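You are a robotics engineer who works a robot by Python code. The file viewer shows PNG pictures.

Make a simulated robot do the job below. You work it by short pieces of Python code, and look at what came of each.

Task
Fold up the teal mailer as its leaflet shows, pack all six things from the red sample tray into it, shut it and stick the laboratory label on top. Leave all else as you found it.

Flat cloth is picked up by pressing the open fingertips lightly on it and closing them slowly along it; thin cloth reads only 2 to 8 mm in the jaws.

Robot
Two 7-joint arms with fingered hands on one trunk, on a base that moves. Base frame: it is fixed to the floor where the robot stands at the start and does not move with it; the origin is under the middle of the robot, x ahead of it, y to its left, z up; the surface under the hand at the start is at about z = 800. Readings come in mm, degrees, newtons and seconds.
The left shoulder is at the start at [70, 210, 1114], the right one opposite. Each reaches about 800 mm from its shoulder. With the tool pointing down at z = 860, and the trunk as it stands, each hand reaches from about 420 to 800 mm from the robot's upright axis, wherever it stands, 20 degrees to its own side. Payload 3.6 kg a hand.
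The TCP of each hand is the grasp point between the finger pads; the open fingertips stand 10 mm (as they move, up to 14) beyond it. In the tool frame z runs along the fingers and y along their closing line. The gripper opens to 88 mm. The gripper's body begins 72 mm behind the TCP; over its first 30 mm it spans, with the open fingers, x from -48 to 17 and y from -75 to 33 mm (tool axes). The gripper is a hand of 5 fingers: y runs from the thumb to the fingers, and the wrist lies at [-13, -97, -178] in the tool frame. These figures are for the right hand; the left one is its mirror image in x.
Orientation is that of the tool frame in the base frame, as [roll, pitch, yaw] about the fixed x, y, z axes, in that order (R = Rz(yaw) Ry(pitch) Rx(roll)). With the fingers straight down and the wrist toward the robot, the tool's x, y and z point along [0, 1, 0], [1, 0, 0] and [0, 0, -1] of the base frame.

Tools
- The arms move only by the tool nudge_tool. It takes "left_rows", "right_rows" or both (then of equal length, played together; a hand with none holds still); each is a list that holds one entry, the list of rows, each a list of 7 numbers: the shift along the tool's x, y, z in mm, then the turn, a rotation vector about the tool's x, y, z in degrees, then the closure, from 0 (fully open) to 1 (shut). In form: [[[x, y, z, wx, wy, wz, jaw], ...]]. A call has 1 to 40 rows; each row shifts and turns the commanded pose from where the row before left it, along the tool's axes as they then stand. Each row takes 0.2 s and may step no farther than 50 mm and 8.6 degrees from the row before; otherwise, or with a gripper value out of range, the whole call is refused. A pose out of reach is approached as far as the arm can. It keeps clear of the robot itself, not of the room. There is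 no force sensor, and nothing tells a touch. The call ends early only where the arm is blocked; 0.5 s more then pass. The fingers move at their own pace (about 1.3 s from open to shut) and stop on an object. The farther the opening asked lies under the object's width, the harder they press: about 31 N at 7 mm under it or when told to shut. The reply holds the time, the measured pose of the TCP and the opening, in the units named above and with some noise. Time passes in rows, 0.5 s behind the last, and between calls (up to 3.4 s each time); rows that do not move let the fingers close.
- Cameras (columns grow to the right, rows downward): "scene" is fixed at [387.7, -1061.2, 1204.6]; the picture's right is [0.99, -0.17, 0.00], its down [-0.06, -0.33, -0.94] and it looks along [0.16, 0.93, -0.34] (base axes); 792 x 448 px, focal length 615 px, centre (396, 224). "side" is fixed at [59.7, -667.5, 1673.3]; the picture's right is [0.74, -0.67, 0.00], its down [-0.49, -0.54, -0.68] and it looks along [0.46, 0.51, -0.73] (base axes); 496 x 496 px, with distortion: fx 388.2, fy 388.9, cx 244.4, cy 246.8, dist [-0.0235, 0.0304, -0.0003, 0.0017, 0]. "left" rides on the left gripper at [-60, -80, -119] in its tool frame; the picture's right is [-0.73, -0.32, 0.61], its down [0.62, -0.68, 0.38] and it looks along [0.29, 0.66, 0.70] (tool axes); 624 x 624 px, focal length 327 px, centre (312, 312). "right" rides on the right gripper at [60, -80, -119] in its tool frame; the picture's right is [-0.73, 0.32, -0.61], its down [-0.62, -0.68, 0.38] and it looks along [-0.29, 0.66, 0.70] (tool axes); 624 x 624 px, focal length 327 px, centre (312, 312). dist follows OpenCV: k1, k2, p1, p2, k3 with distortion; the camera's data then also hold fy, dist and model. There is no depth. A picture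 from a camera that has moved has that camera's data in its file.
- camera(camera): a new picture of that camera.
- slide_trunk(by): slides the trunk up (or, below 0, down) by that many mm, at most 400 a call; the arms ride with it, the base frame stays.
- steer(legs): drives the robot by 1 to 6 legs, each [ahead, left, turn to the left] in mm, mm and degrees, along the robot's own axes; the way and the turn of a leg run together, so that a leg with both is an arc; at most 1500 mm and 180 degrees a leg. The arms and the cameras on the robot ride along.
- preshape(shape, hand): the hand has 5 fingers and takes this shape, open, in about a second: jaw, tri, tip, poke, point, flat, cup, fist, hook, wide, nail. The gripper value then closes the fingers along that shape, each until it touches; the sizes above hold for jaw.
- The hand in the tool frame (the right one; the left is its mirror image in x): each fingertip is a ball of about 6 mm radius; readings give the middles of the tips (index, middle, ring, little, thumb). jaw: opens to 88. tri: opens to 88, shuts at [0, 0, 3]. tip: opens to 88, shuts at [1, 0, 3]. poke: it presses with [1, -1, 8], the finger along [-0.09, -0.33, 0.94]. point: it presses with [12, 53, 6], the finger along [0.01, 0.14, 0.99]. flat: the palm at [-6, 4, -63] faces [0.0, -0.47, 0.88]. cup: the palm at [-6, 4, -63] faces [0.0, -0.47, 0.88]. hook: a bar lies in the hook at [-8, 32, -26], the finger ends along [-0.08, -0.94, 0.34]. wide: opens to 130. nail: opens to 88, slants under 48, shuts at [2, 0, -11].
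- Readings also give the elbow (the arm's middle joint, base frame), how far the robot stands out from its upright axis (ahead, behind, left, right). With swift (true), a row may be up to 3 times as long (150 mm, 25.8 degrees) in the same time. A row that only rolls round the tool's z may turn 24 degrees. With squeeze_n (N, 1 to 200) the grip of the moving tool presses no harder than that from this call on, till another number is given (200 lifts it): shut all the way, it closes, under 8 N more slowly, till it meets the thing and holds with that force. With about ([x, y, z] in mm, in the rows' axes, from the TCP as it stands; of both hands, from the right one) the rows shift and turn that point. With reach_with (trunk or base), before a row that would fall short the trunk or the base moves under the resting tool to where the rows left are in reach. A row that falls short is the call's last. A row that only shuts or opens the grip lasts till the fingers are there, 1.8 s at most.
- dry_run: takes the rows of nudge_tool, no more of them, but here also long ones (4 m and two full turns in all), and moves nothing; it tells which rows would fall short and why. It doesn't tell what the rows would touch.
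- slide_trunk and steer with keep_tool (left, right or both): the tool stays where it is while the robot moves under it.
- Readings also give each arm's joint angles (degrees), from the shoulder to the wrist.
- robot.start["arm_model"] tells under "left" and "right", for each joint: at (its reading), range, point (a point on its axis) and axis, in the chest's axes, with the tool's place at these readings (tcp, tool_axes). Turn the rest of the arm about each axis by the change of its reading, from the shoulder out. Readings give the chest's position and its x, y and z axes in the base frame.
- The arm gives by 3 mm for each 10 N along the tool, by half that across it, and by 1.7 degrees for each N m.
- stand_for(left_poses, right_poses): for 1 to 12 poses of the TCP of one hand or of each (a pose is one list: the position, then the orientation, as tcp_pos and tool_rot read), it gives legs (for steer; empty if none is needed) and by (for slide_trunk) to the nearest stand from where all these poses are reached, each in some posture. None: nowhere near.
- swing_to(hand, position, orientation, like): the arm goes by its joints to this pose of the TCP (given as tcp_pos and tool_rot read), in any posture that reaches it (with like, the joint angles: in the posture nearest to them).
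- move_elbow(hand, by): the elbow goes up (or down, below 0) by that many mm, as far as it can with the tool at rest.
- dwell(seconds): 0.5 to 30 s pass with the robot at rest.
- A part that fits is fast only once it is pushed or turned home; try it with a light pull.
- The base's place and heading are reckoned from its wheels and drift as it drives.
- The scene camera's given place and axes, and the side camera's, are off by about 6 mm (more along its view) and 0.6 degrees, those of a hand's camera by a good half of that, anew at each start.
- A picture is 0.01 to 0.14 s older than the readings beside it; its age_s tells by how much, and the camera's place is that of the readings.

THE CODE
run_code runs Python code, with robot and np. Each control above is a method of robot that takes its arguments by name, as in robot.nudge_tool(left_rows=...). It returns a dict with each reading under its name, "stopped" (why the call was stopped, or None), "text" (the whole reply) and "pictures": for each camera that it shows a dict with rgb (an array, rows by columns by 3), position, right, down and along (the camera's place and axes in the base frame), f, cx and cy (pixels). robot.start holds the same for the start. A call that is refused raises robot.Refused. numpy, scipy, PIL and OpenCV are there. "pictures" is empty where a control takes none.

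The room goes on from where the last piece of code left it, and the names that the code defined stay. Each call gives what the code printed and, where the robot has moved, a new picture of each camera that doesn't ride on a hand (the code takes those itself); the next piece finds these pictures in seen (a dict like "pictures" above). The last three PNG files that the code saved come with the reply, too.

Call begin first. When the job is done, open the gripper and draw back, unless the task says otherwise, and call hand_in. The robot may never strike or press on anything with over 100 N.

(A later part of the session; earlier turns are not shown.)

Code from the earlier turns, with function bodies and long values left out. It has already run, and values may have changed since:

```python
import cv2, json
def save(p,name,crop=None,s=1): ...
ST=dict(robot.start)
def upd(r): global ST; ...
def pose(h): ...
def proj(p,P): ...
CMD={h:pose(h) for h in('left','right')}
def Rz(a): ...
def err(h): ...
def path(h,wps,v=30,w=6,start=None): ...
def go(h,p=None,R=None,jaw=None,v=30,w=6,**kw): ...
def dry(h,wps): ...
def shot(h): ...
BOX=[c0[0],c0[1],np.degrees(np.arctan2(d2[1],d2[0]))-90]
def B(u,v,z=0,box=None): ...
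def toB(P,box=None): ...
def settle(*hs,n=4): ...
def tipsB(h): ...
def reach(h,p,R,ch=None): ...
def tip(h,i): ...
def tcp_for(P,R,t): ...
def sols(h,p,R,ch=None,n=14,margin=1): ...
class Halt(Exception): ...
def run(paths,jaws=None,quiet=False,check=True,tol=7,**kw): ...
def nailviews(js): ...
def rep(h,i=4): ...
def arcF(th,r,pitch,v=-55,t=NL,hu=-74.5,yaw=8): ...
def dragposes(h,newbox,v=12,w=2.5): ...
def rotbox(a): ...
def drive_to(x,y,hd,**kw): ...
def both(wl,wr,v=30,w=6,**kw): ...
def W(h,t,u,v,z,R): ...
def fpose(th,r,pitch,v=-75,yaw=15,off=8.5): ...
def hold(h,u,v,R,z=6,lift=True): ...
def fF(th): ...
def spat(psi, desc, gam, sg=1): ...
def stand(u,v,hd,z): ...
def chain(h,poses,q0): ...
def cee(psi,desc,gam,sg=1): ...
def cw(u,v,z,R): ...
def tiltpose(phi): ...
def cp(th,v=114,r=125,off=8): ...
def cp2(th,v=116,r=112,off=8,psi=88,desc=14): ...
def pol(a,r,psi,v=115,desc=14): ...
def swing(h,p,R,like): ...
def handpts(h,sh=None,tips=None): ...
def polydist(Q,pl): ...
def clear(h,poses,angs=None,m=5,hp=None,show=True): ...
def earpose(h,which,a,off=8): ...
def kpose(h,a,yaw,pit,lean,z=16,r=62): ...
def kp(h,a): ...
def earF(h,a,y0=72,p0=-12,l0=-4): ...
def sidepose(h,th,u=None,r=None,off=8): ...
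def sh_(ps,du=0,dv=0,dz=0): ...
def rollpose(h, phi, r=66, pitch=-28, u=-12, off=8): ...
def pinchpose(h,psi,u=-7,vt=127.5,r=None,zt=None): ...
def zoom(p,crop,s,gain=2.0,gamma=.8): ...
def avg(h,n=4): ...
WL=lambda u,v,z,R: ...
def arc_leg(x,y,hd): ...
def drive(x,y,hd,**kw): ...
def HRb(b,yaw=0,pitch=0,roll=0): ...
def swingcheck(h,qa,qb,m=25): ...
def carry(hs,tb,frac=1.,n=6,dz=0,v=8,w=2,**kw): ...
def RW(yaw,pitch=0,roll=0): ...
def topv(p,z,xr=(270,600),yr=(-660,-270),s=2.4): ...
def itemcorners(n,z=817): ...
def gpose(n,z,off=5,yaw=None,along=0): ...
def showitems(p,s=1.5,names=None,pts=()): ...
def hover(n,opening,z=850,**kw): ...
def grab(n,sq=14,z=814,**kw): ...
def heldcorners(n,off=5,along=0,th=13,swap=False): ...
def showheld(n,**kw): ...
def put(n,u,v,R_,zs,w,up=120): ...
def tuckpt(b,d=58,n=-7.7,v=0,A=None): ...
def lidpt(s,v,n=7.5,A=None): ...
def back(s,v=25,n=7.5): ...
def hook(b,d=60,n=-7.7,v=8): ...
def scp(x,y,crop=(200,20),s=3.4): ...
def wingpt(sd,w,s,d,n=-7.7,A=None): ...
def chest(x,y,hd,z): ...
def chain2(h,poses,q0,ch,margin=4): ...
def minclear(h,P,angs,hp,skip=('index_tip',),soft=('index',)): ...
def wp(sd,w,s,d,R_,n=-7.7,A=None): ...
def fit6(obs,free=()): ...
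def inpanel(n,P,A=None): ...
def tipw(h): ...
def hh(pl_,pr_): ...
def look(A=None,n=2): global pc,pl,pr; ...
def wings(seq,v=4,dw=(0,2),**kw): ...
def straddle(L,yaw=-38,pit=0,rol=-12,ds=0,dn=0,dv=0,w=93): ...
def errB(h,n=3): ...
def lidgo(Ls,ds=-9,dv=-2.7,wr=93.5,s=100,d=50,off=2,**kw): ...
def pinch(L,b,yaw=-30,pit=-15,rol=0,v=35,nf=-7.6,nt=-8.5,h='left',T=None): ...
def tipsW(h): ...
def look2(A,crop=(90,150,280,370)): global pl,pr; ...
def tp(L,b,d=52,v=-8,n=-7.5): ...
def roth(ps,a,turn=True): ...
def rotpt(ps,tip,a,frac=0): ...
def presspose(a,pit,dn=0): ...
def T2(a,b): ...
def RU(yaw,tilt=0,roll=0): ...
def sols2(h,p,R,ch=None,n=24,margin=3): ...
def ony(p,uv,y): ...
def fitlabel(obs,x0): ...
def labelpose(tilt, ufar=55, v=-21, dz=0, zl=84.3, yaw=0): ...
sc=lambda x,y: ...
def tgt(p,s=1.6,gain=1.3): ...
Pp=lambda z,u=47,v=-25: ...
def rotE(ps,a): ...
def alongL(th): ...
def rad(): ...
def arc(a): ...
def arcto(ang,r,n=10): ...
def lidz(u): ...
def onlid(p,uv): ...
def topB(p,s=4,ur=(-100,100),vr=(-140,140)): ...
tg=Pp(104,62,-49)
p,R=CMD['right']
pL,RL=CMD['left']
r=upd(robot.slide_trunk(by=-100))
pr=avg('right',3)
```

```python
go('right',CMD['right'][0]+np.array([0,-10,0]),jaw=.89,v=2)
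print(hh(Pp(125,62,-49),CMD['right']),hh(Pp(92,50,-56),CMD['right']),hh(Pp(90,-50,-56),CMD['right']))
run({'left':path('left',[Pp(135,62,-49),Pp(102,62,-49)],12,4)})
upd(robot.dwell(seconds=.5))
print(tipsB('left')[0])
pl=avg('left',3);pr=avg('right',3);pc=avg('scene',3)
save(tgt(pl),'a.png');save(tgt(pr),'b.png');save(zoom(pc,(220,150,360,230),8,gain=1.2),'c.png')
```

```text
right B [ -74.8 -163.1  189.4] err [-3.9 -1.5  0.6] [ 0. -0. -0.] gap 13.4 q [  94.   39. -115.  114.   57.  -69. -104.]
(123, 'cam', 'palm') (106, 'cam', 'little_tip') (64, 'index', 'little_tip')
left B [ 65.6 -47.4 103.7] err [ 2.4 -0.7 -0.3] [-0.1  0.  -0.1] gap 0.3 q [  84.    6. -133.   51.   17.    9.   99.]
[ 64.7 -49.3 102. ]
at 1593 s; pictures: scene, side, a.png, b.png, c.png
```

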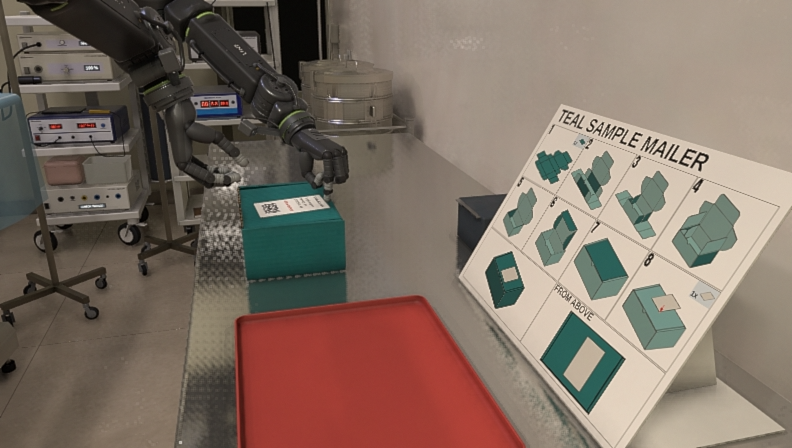

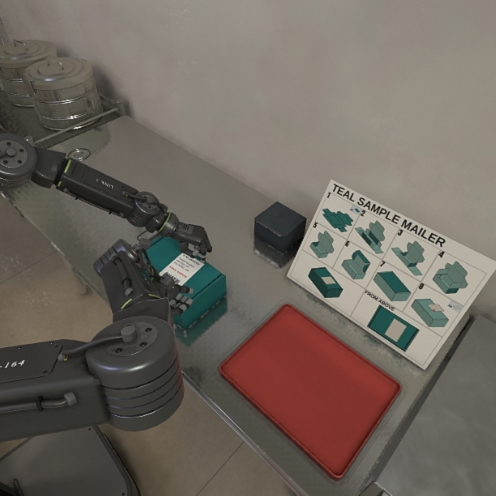

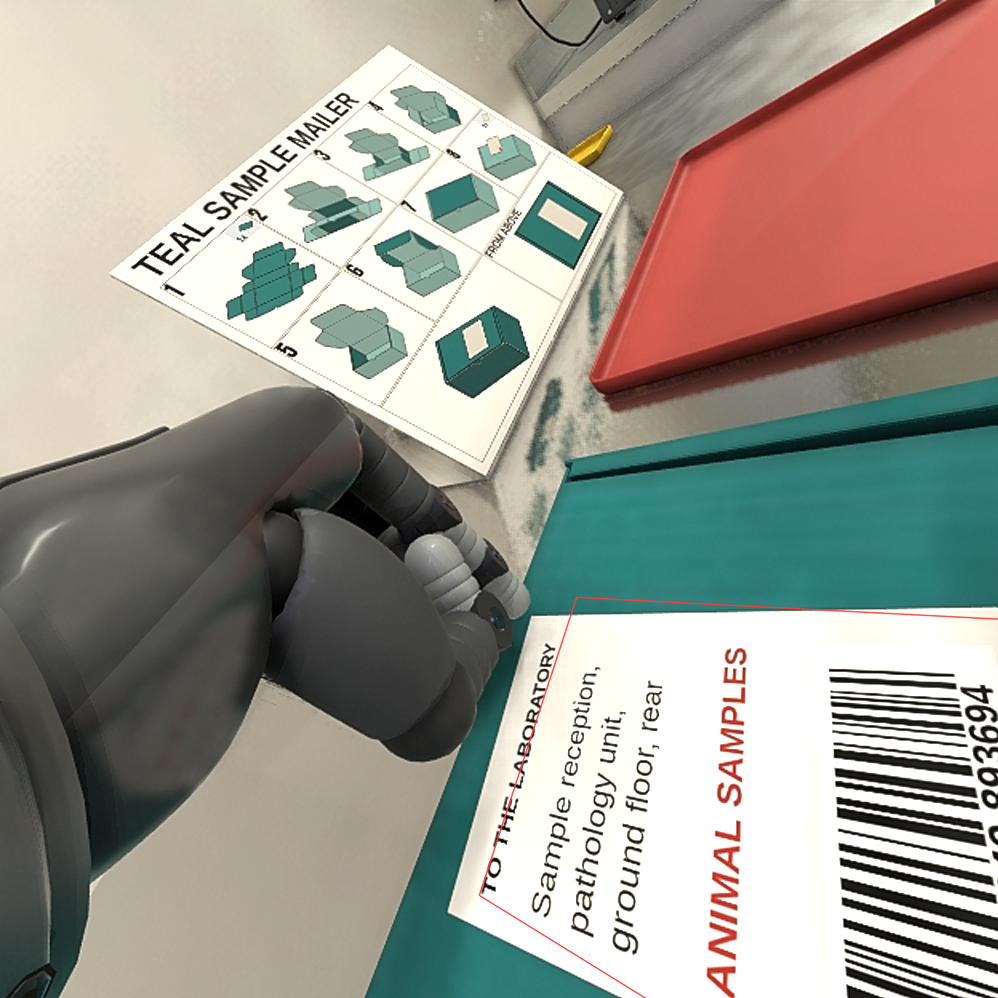

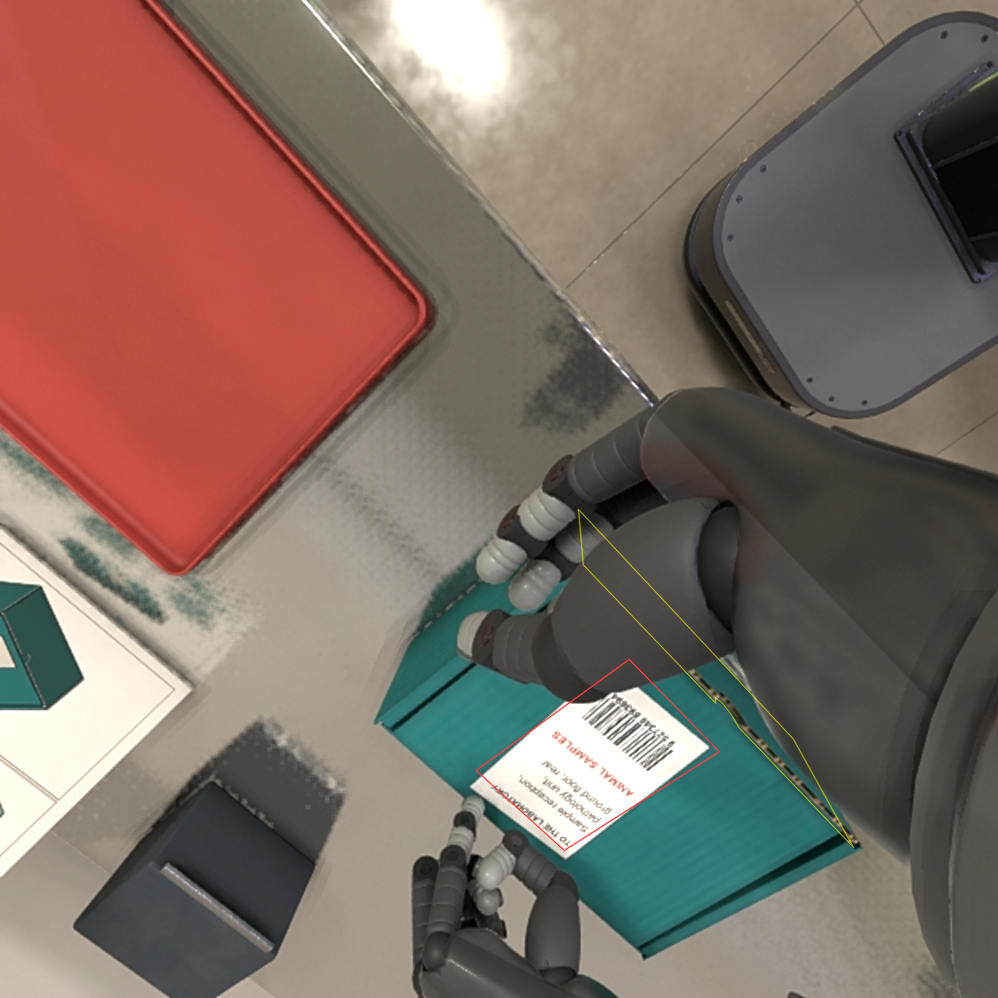

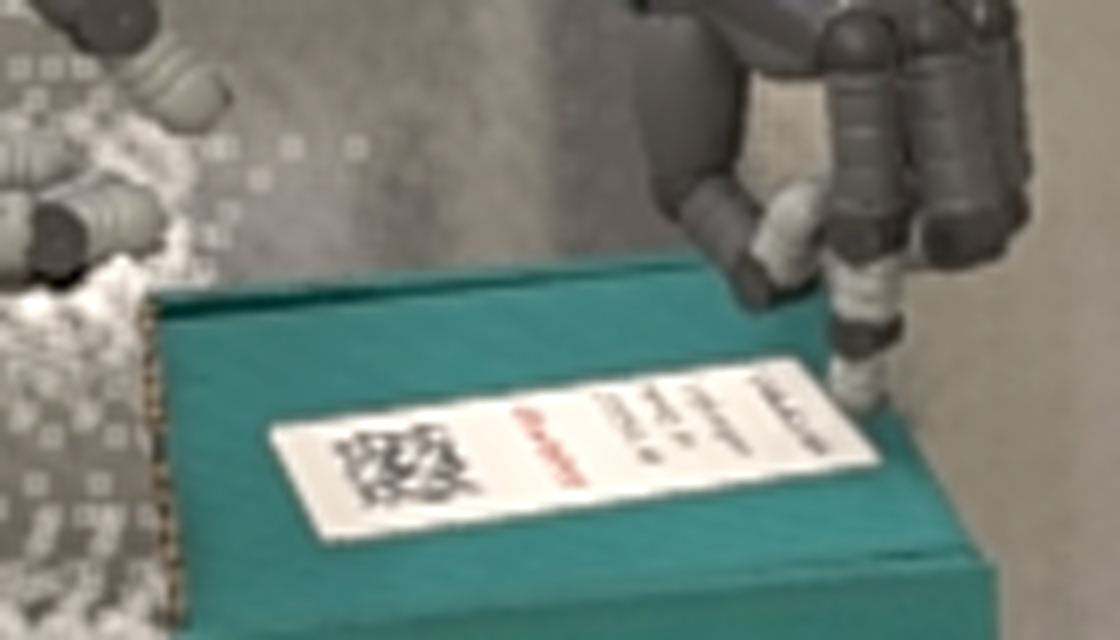

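```python
def labelB(p,s=4):
    us=np.arange(100,-100,-1/s);vs=np.arange(140,-140,-1/s)
    U,V=np.meshgrid(us,vs,indexing='ij');Rb=Rz(BOX[2])
    P=np.stack([U,V,lidz(U)],-1).reshape(-1,3)@Rb.T+np.array([BOX[0],BOX[1],800])
    uv=proj(p,P).reshape(U.shape+(2,)).astype(np.float32)-.5
    im=cv2.remap(p['rgb'],uv[...,0],uv[...,1],cv2.INTER_LINEAR).astype(float)
    red=im[...,0];m=(np.abs(U)<73)&(V<40)&(V>-80)
    hi=np.percentile(red[m],75);lo=np.percentile(red[m],10);w=((red>(hi+lo)/2)&m).astype(np.uint8)
    n,lab,st,_=cv2.connectedComponentsWithStats(cv2.morphologyEx(w,cv2.MORPH_OPEN,np.ones((3,3))));k=1+st[1:,4].argmax()
    w=lab==k
    # left edge and far edge line fits
    rows=[i for i in range(len(us)) if -35<us[i]<45 and w[i].any()];le=np.array([[us[i],vs[np.argmax(w[i])]] for i in rows])
    a=np.polyfit(le[:,0],le[:,1],1)
    cols=[j for j in range(len(vs)) if -30<vs[j]<10 and w[:,j].any()];fe=np.array([[vs[j],us[np.argmax(w[:,j])]] for j in cols])
    yaw=np.degrees(np.arctan(a[0]));uf=np.median(fe[:,1]+a[0]*(fe[:,0]+21))
    return dict(yaw=round(yaw,1),v_left_at_u0=round(a[1],1),u_far=round(uf,1))
print(labelB(pr))
def ltip():
    return tipsB('left')[0]
def lto(u,v,z,vv=3):
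    p,R=CMD['left'];tl=np.array(ST['left_fingertips'][0])
    run({'left':path('left',[(B(u,v,z)-R@tl,R)],vv,4)},quiet=True)
settle('left',n=3)
L0=labelB(avg('right',2));print(L0)
for z in (94.5,93.8,93.1,92.4,91.7):
    lto(63,-48,z+2);lto(63,-48,z,1)
    a=ltip()
    lto(58,-51,z,1)
    b=ltip();L=labelB(avg('right',2));print(z,a,b,L)
    if abs(L['u_far']-L0['u_far'])>.8: break
    lto(58,-51,z+2.5,2)
pl=avg('left',3);pr=avg('right',3);pc=avg('scene',3)
save(tgt(pl),'a.png');save(topB(pr),'b.png');save(zoom(pc,(220,150,360,230),8,gain=1.2),'c.png')
```

```text
{'yaw': np.float64(5.7), 'v_left_at_u0': np.float64(16.9), 'u_far': np.float64(62.8)}
{'yaw': np.float64(5.7), 'v_left_at_u0': np.float64(16.9), 'u_far': np.float64(62.8)}
94.5 [ 62.9 -47.5  93.8] [ 57.4 -50.8  95.3] {'yaw': np.float64(5.6), 'v_left_at_u0': np.float64(16.9), 'u_far': np.float64(51.7)}
at 1597 s; pictures: scene, side, a.png, b.png, c.png
```

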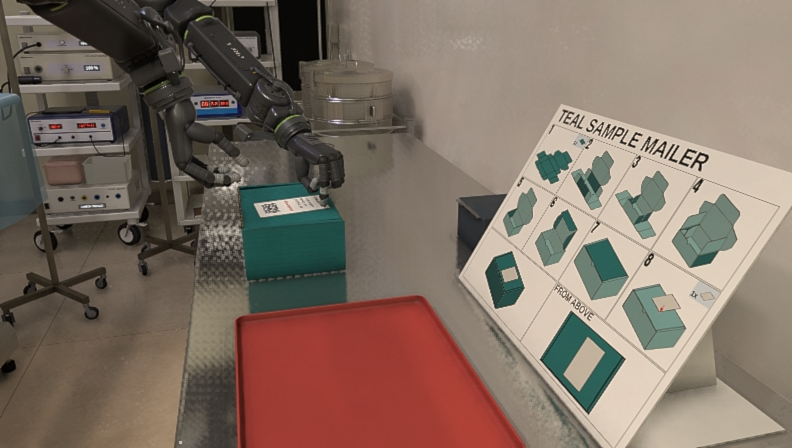

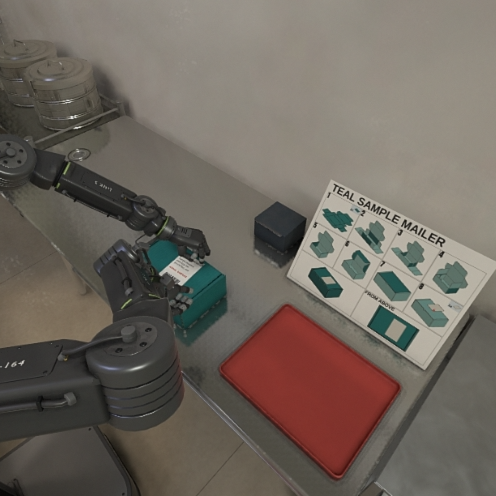

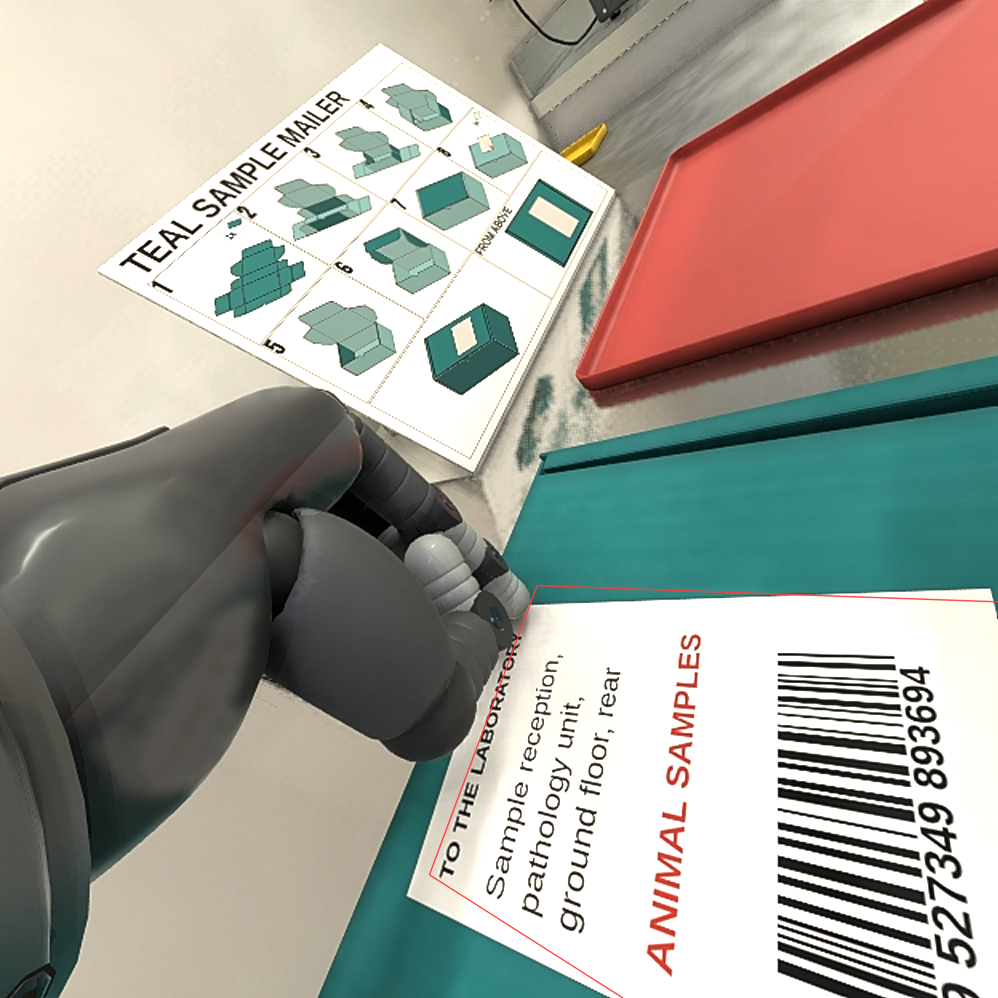

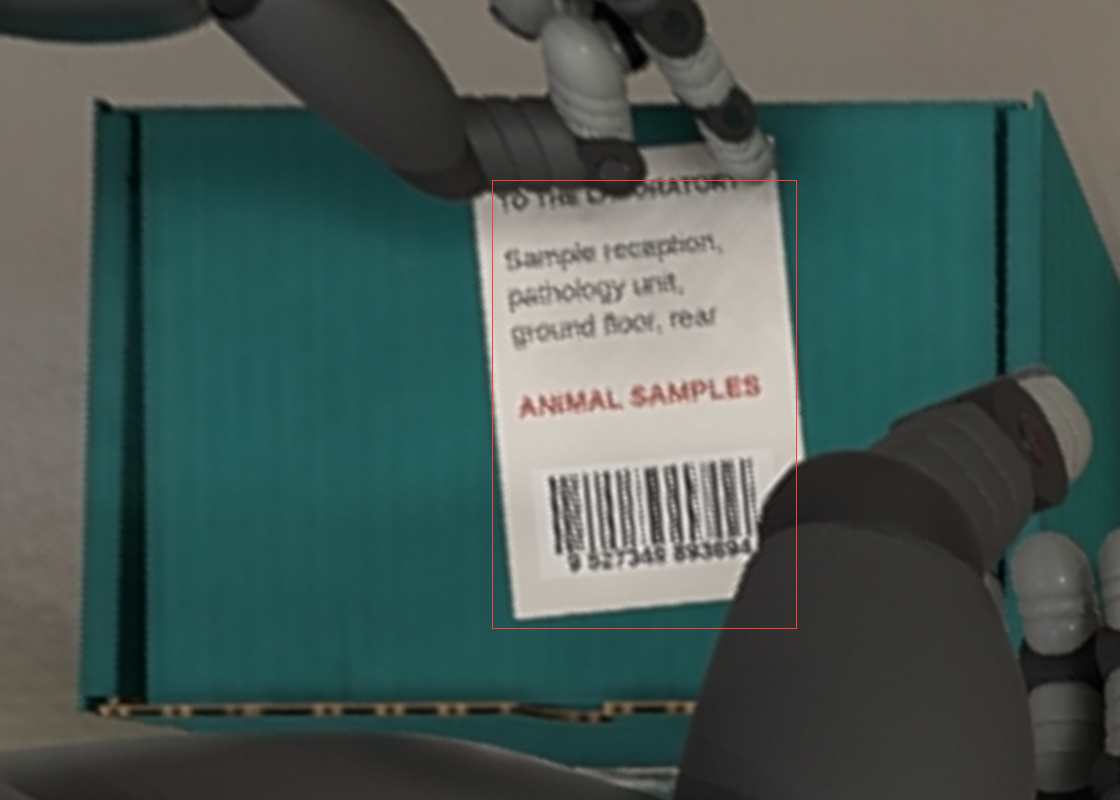

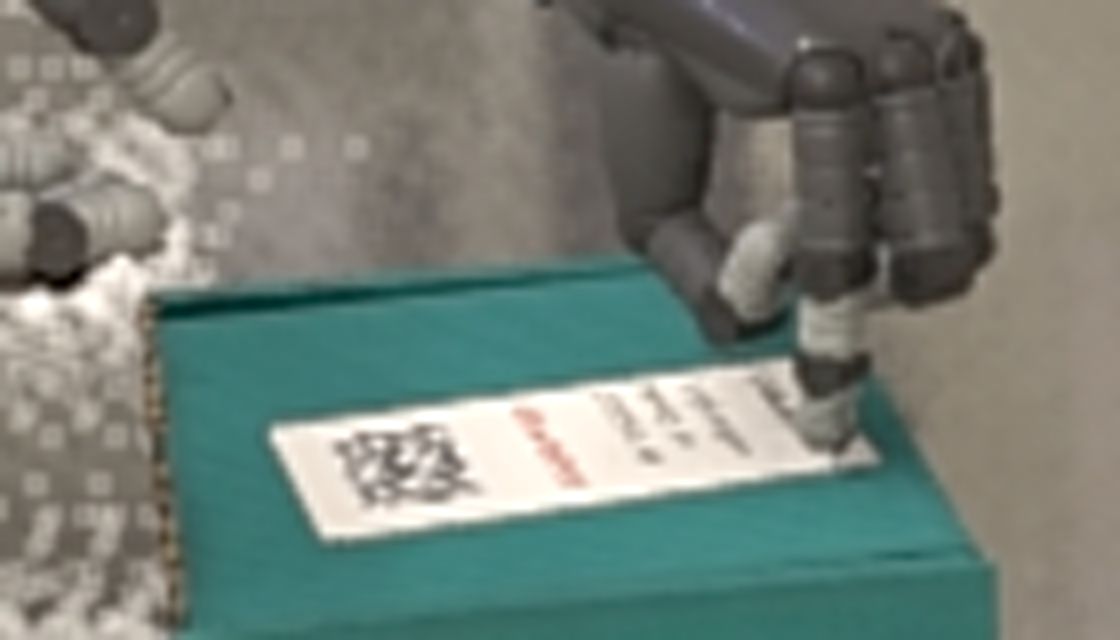

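```python
def labelB(p,s=4):
    us=np.arange(100,-100,-1/s);vs=np.arange(140,-140,-1/s)
    U,V=np.meshgrid(us,vs,indexing='ij');Rb=Rz(BOX[2])
    P=np.stack([U,V,lidz(U)],-1).reshape(-1,3)@Rb.T+np.array([BOX[0],BOX[1],800])
    uv=proj(p,P).reshape(U.shape+(2,)).astype(np.float32)-.5
    im=cv2.remap(p['rgb'],uv[...,0],uv[...,1],cv2.INTER_LINEAR).astype(float)
    red=im[...,0];m=(np.abs(U)<70)&(V<40)&(V>-80)
    hi=np.percentile(red[m],75);lo=np.percentile(red[m],10);w=((red>(hi+lo)/2)&m).astype(np.uint8)
    n,lab,st,_=cv2.connectedComponentsWithStats(cv2.morphologyEx(w,cv2.MORPH_OPEN,np.ones((3,3))));k=1+st[1:,4].argmax()
    w=lab==k
    rows=[i for i in range(len(us)) if -45<us[i]<35 and w[i].any()];le=np.array([[us[i],vs[np.argmax(w[i])]] for i in rows])
    a=np.polyfit(le[:,0],le[:,1],1)
    cols=[j for j in range(len(vs)) if -25<vs[j]<5 and w[:,j].any()];fe=np.array([[vs[j],us[len(us)-1-np.argmax(w[::-1,j])]] for j in cols])
    yaw=np.degrees(np.arctan(a[0]));un=np.median(fe[:,1]+a[0]*(fe[:,0]+21))
    return np.array([yaw,a[1],un]).round(1)   # yaw, left edge at u=0, near edge at v=-21
L0=labelB(avg('right',2));print(L0)
lto(58,-51,97,2)
for z in (93.6,92.9,92.2,91.5):
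    lto(62.5,-46.5,z+2.5);lto(62.5,-46.5,z,1)
    a=ltip()
    lto(57.5,-49.5,z,1)
    b=ltip();L=labelB(avg('right',2));print(z,a,b,L)
    if np.abs(L-L0).max()>.7: break
    lto(57.5,-49.5,z+3,2)
pl=avg('left',3);pr=avg('right',3);pc=avg('scene',3)
save(tgt(pl),'a.png');save(topB(pr),'b.png');save(zoom(pc,(220,150,360,230),8,gain=1.2),'c.png')
```

```text
[  5.7  16.9 -51.6]
93.6 [ 61.8 -45.6  93.1] [ 54.3 -48.6  93.7] [  5.7  16.9 -51.6]
92.9 [ 61.1 -46.4  92.9] [ 56.2 -49.   93.5] [  5.7  17.  -51.6]
92.2 [ 61.6 -48.2  92.8] [ 56.4 -48.5  92.7] [  5.7  17.  -51.6]
91.5 [ 60.9 -47.4  91.8] [ 57.8 -49.4  92.4] [  5.8  16.8 -51.7]
at 1613 s; pictures: scene, side, a.png, b.png, c.png
```

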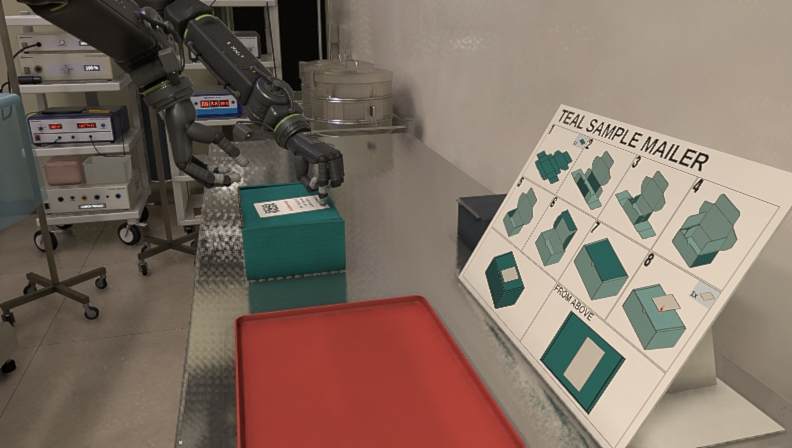

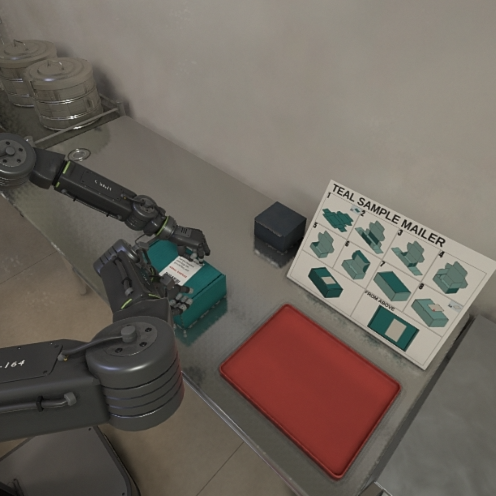

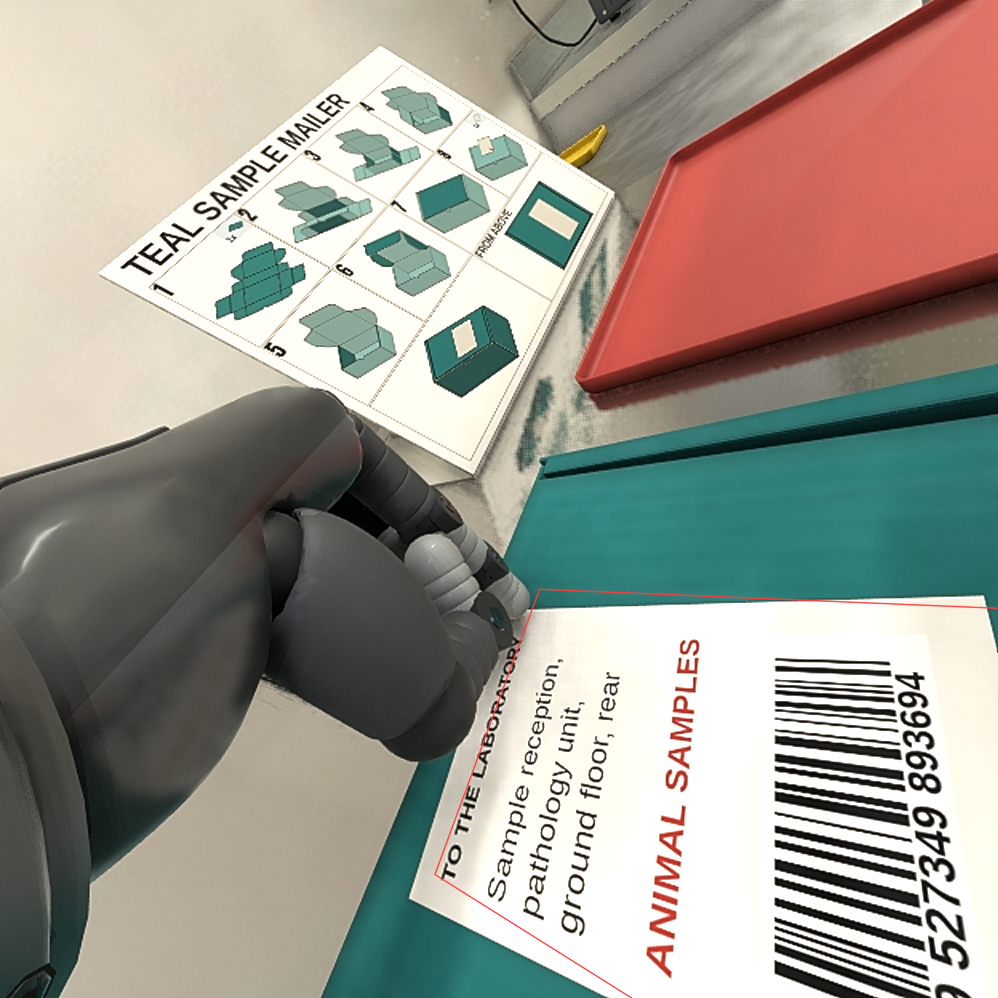

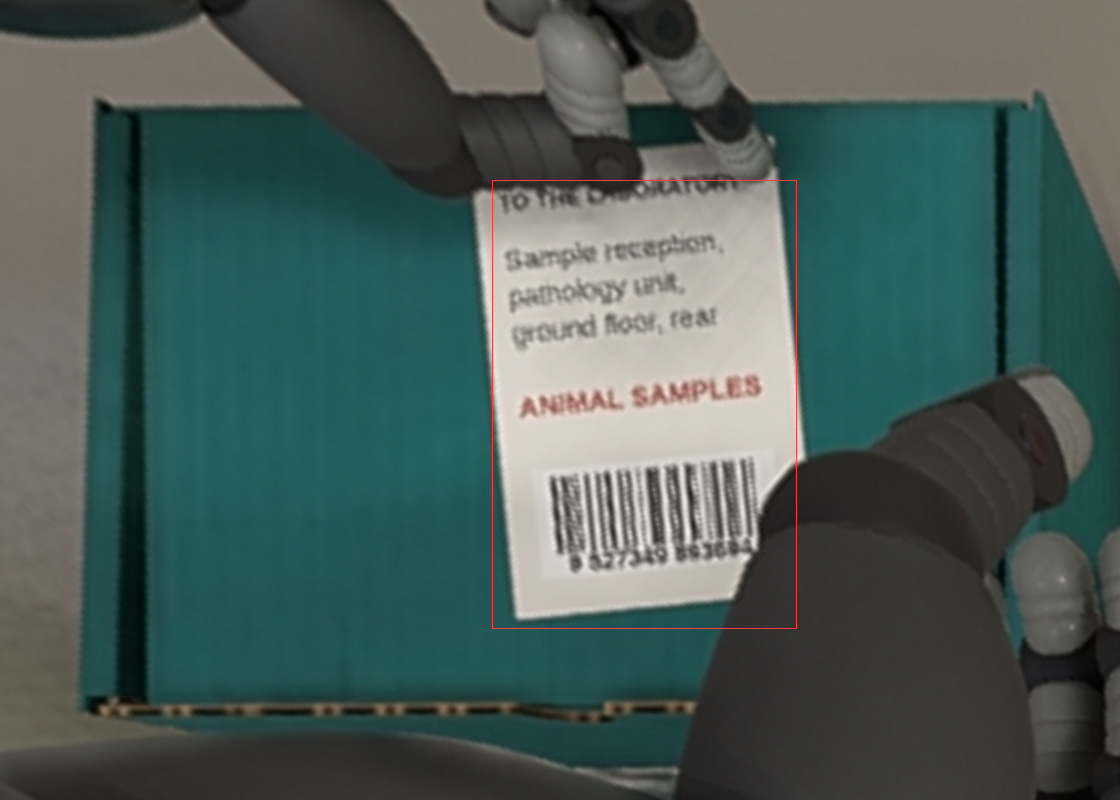

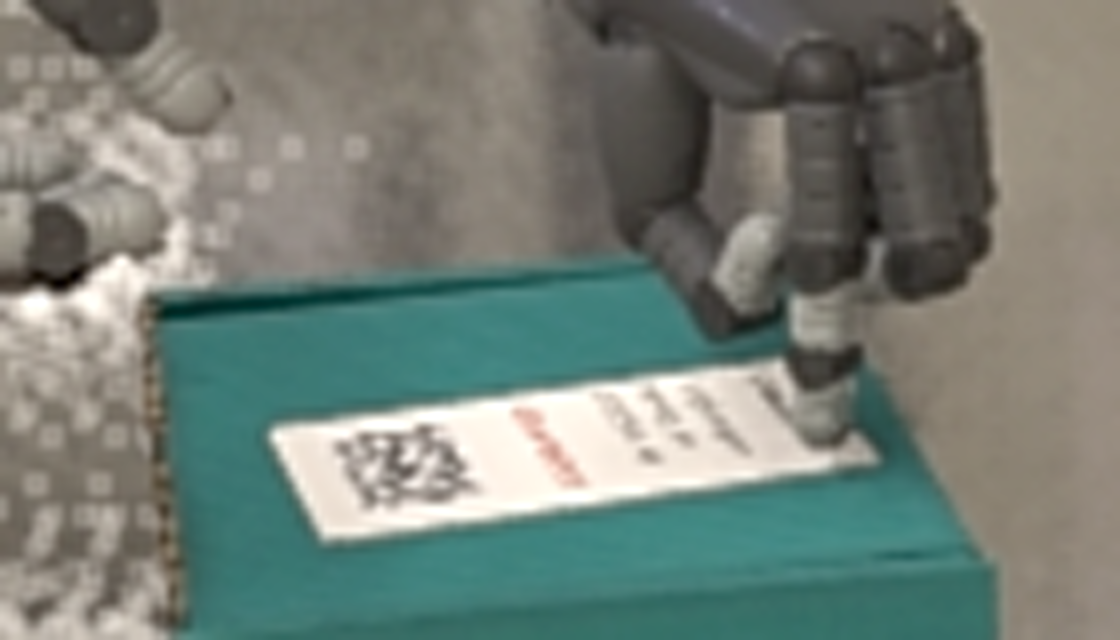

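```python
for z in (91.0,90.3):
    lto(62.5,-46.5,z+3.5);lto(62.5,-46.5,z,1)
    a=ltip()
    lto(55.5,-50.5,z,1)
    b=ltip();pr=avg('right',2);L=labelB(pr);print(z,a,b,L,ST['left_fingertips'][0])
    if np.abs(L-L0).max()>.7: break
    lto(55.5,-50.5,z+4,2)
pl=avg('left',3);pr=avg('right',3);pc=avg('scene',3)
print(labelB(pr))
save(tgt(pl),'a.png');save(topB(pr),'b.png');save(zoom(pc,(220,150,360,230),8,gain=1.2),'c.png')
```

```text
91.0 [ 61.7 -47.2  93.4] [ 53.6 -50.7  93.4] [  5.8  16.8 -51.7] [-0.9, 0.1, 2.3]
90.3 [ 61.3 -47.5  93.4] [ 54.  -50.2  92.7] [  5.8  16.7 -51.7] [-0.9, 0.1, 2.3]
[  5.8  16.8 -51.7]
at 1623 s; pictures: scene, side, a.png, b.png, c.png
```

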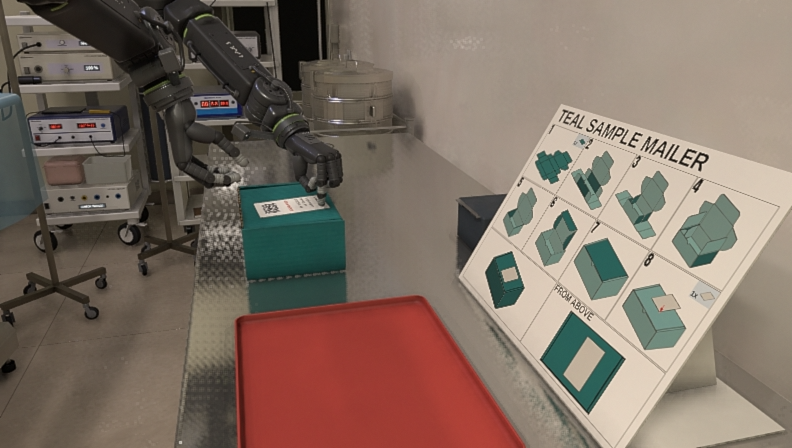

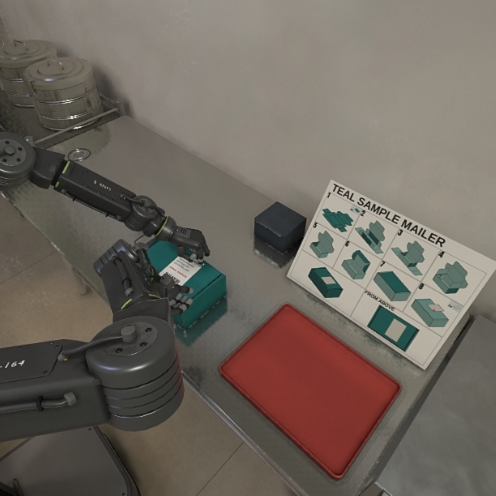

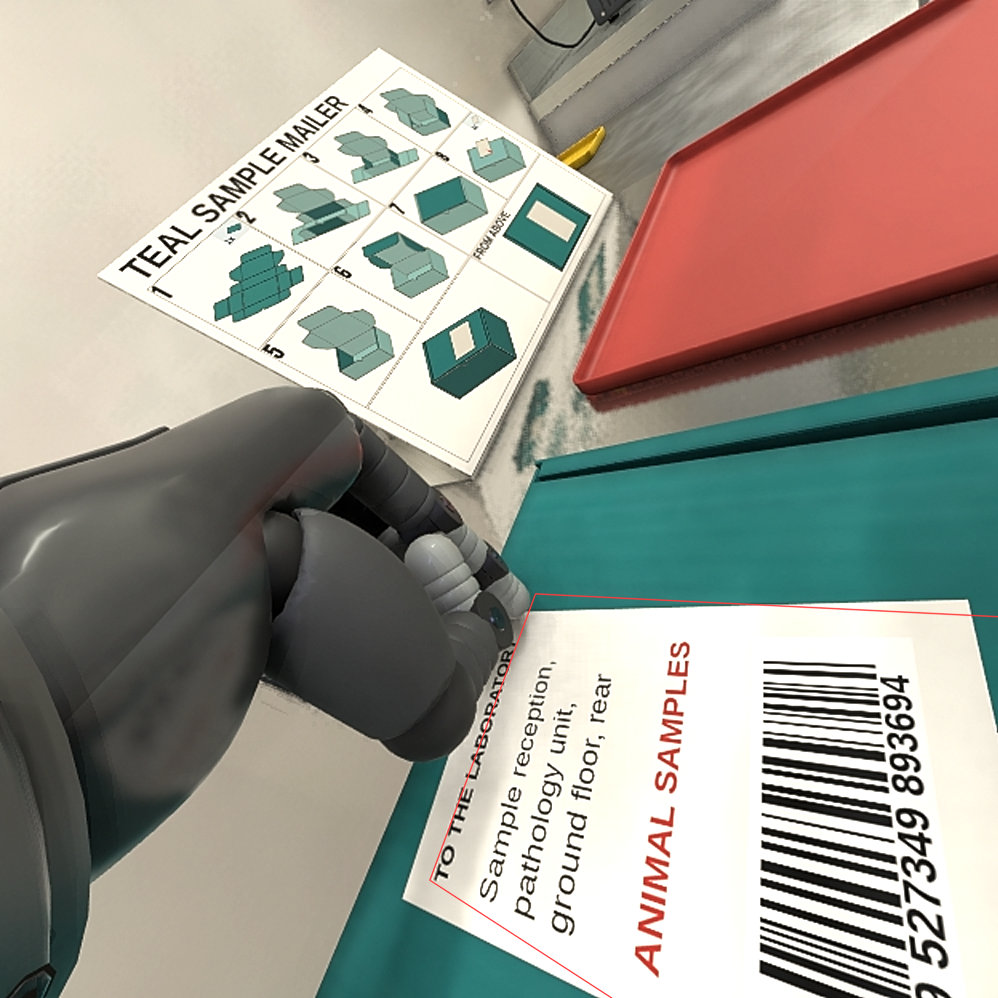

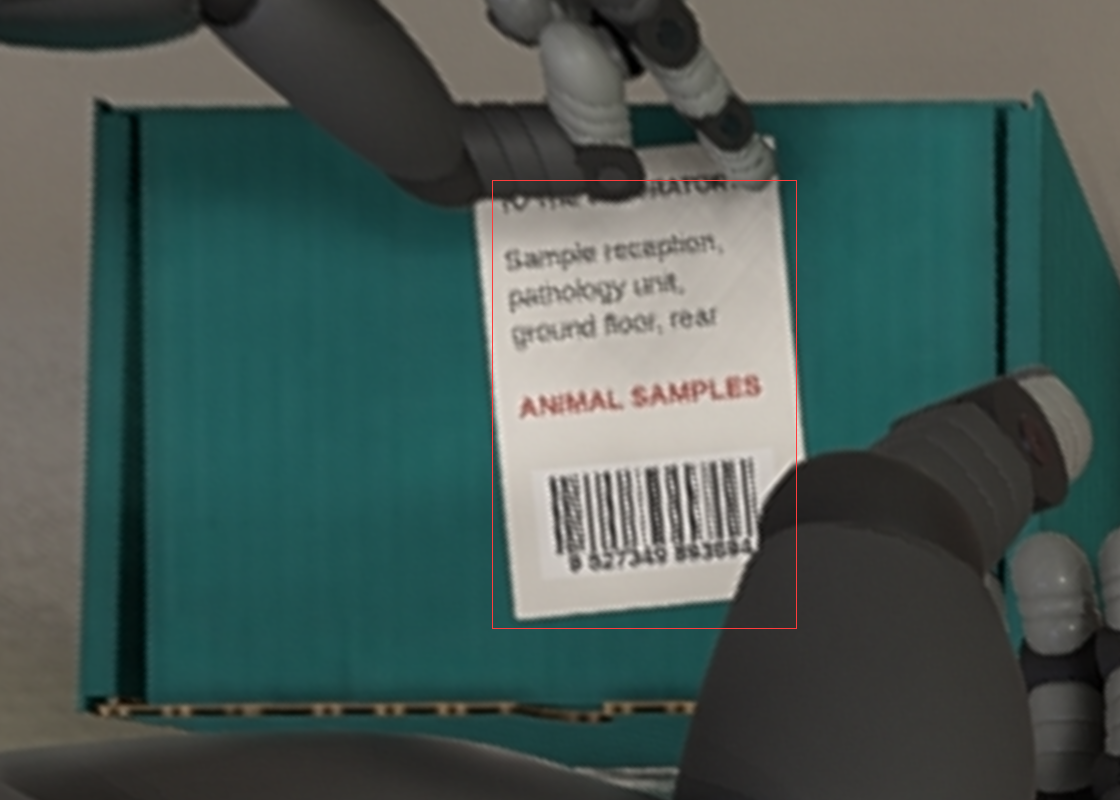

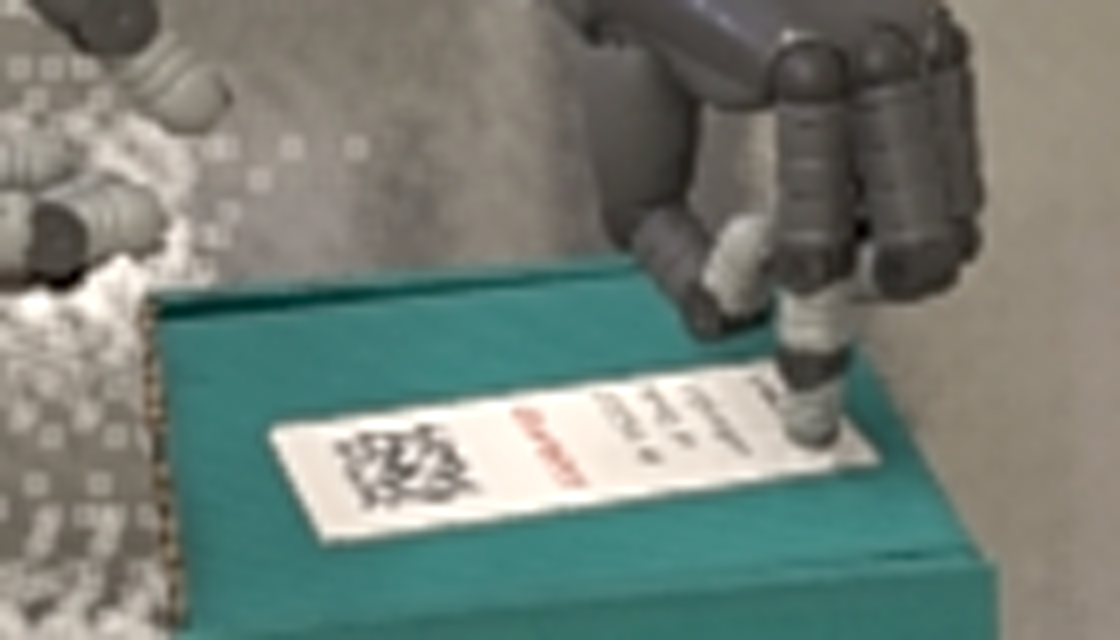

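```python
lto(58,-46,99,2)
settle('left',n=5)
def mtip(n=4):
    a=[]
    for i in range(n):
        upd(robot.dwell(seconds=.5));a.append(ltip())
    return np.mean(a,0).round(1)
lto(61,-46,97,1);print(97,mtip())
for z in (95,94,93,92,91,90):
    lto(61,-46,z,1);print(z,mtip(),err('left')[1],labelB(avg('right',1)))
pl=avg('left',3);pc=avg('scene',3)
save(tgt(pl),'a.png');save(zoom(pc,(220,150,360,230),8,gain=1.2),'c.png')
```

```text
97 [ 60.8 -47.1  96.4]
95 [ 59.6 -47.   95.3] [-0. -0. -0.] [  5.8  16.7 -51.7]
94 [ 59.4 -46.3  93.9] [-0. -0. -0.] [  5.8  16.7 -51.7]
93 [ 58.2 -46.3  92.9] [-0. -0. -0.] [  5.8  16.7 -51.7]
92 [ 59.1 -45.4  91.9] [-0. -0. -0.] [  5.8  16.7 -51.7]
91 [ 59.9 -46.5  91. ] [-0. -0. -0.] [  5.7  16.7 -51.7]
90 [ 59.5 -46.5  90.8] [-0.1 -0.1  0. ] [  5.6  16.8 -51.6]
at 1647 s; pictures: scene, side, a.png, c.png
```

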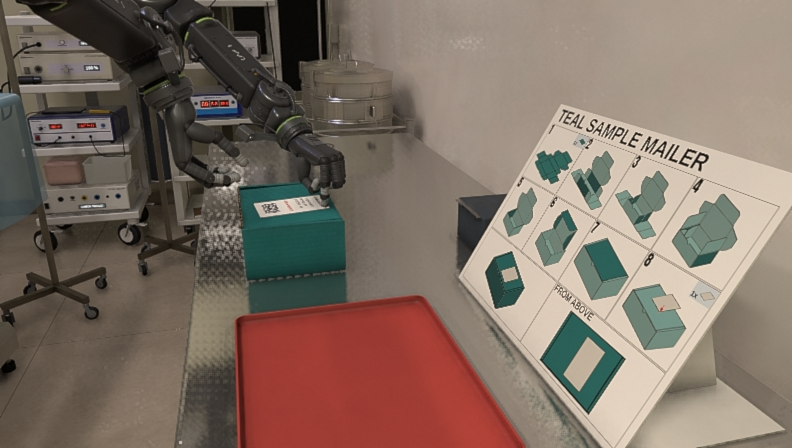

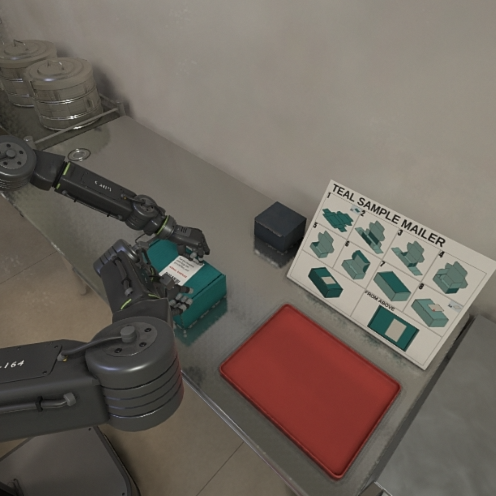

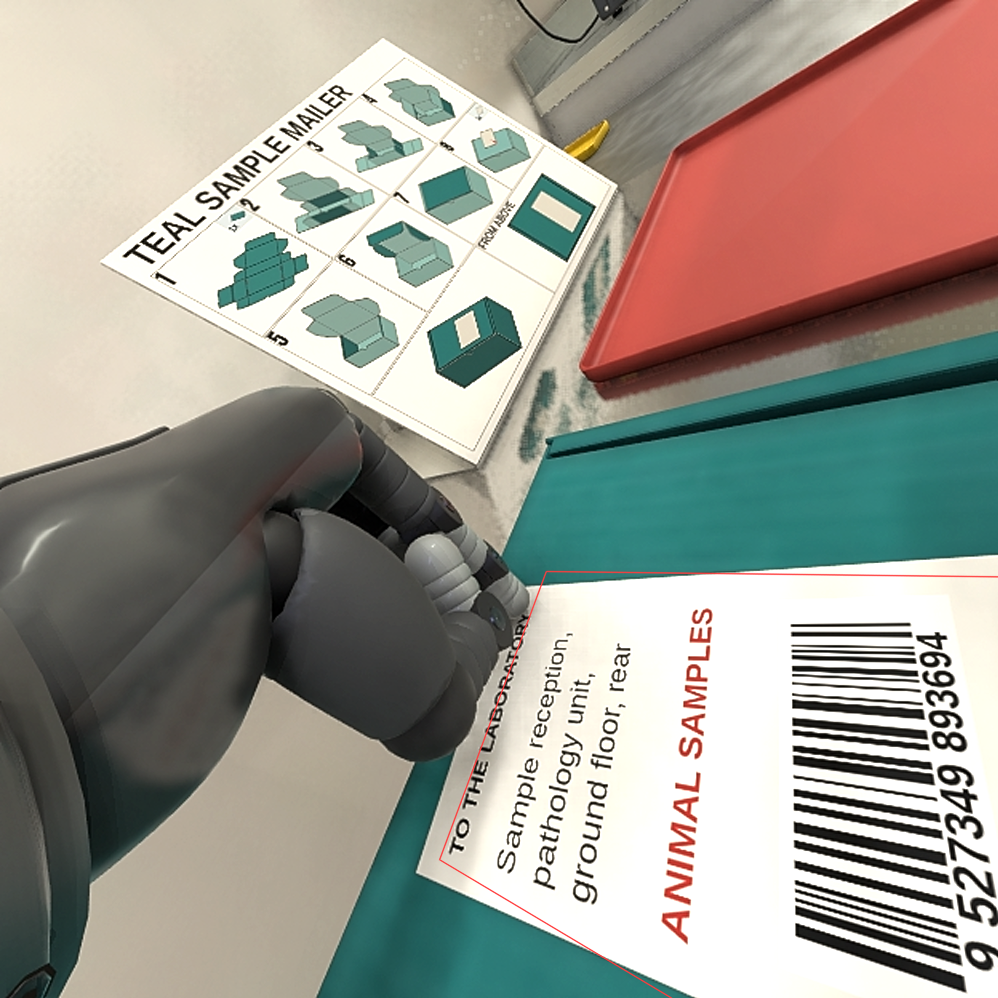

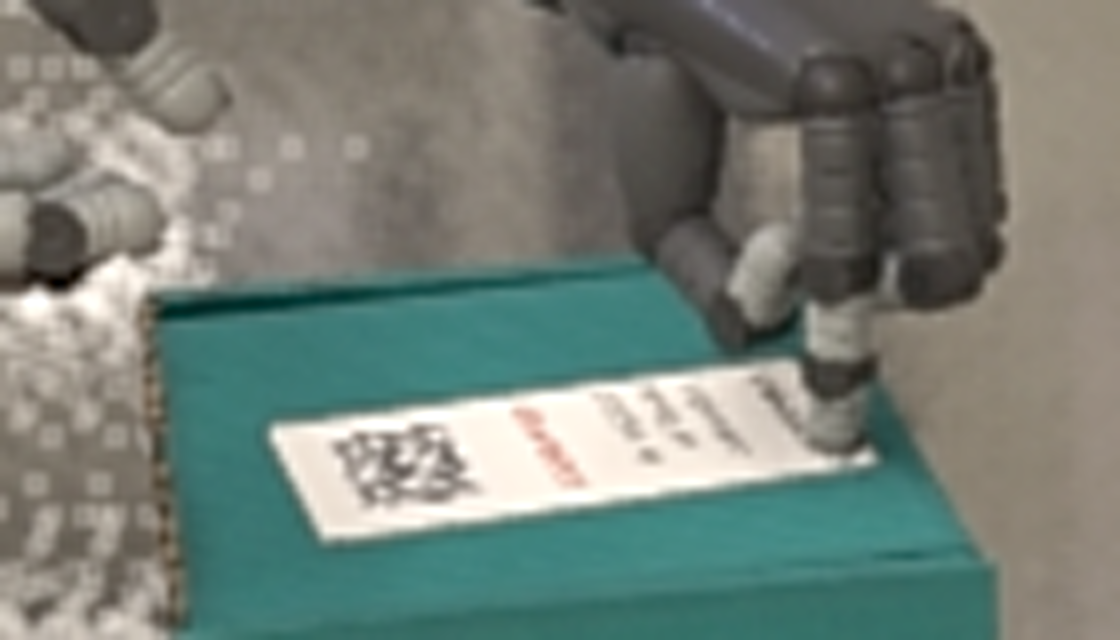

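```python
lto(56.5,-48.6,89.9,1);print(mtip(2),err('left')[1],labelB(avg('right',2)))
pl=avg('left',3);pr=avg('right',3);pc=avg('scene',3)
save(tgt(pl),'a.png');save(topB(pr),'b.png');save(zoom(pc,(220,150,360,230),8,gain=1.2),'c.png')
```

```text
[ 54.3 -46.3  92.3] [-0.1 -0.1  0.1] [  5.5  16.9 -51.6]
at 1650 s; pictures: scene, side, a.png, b.png, c.png
```

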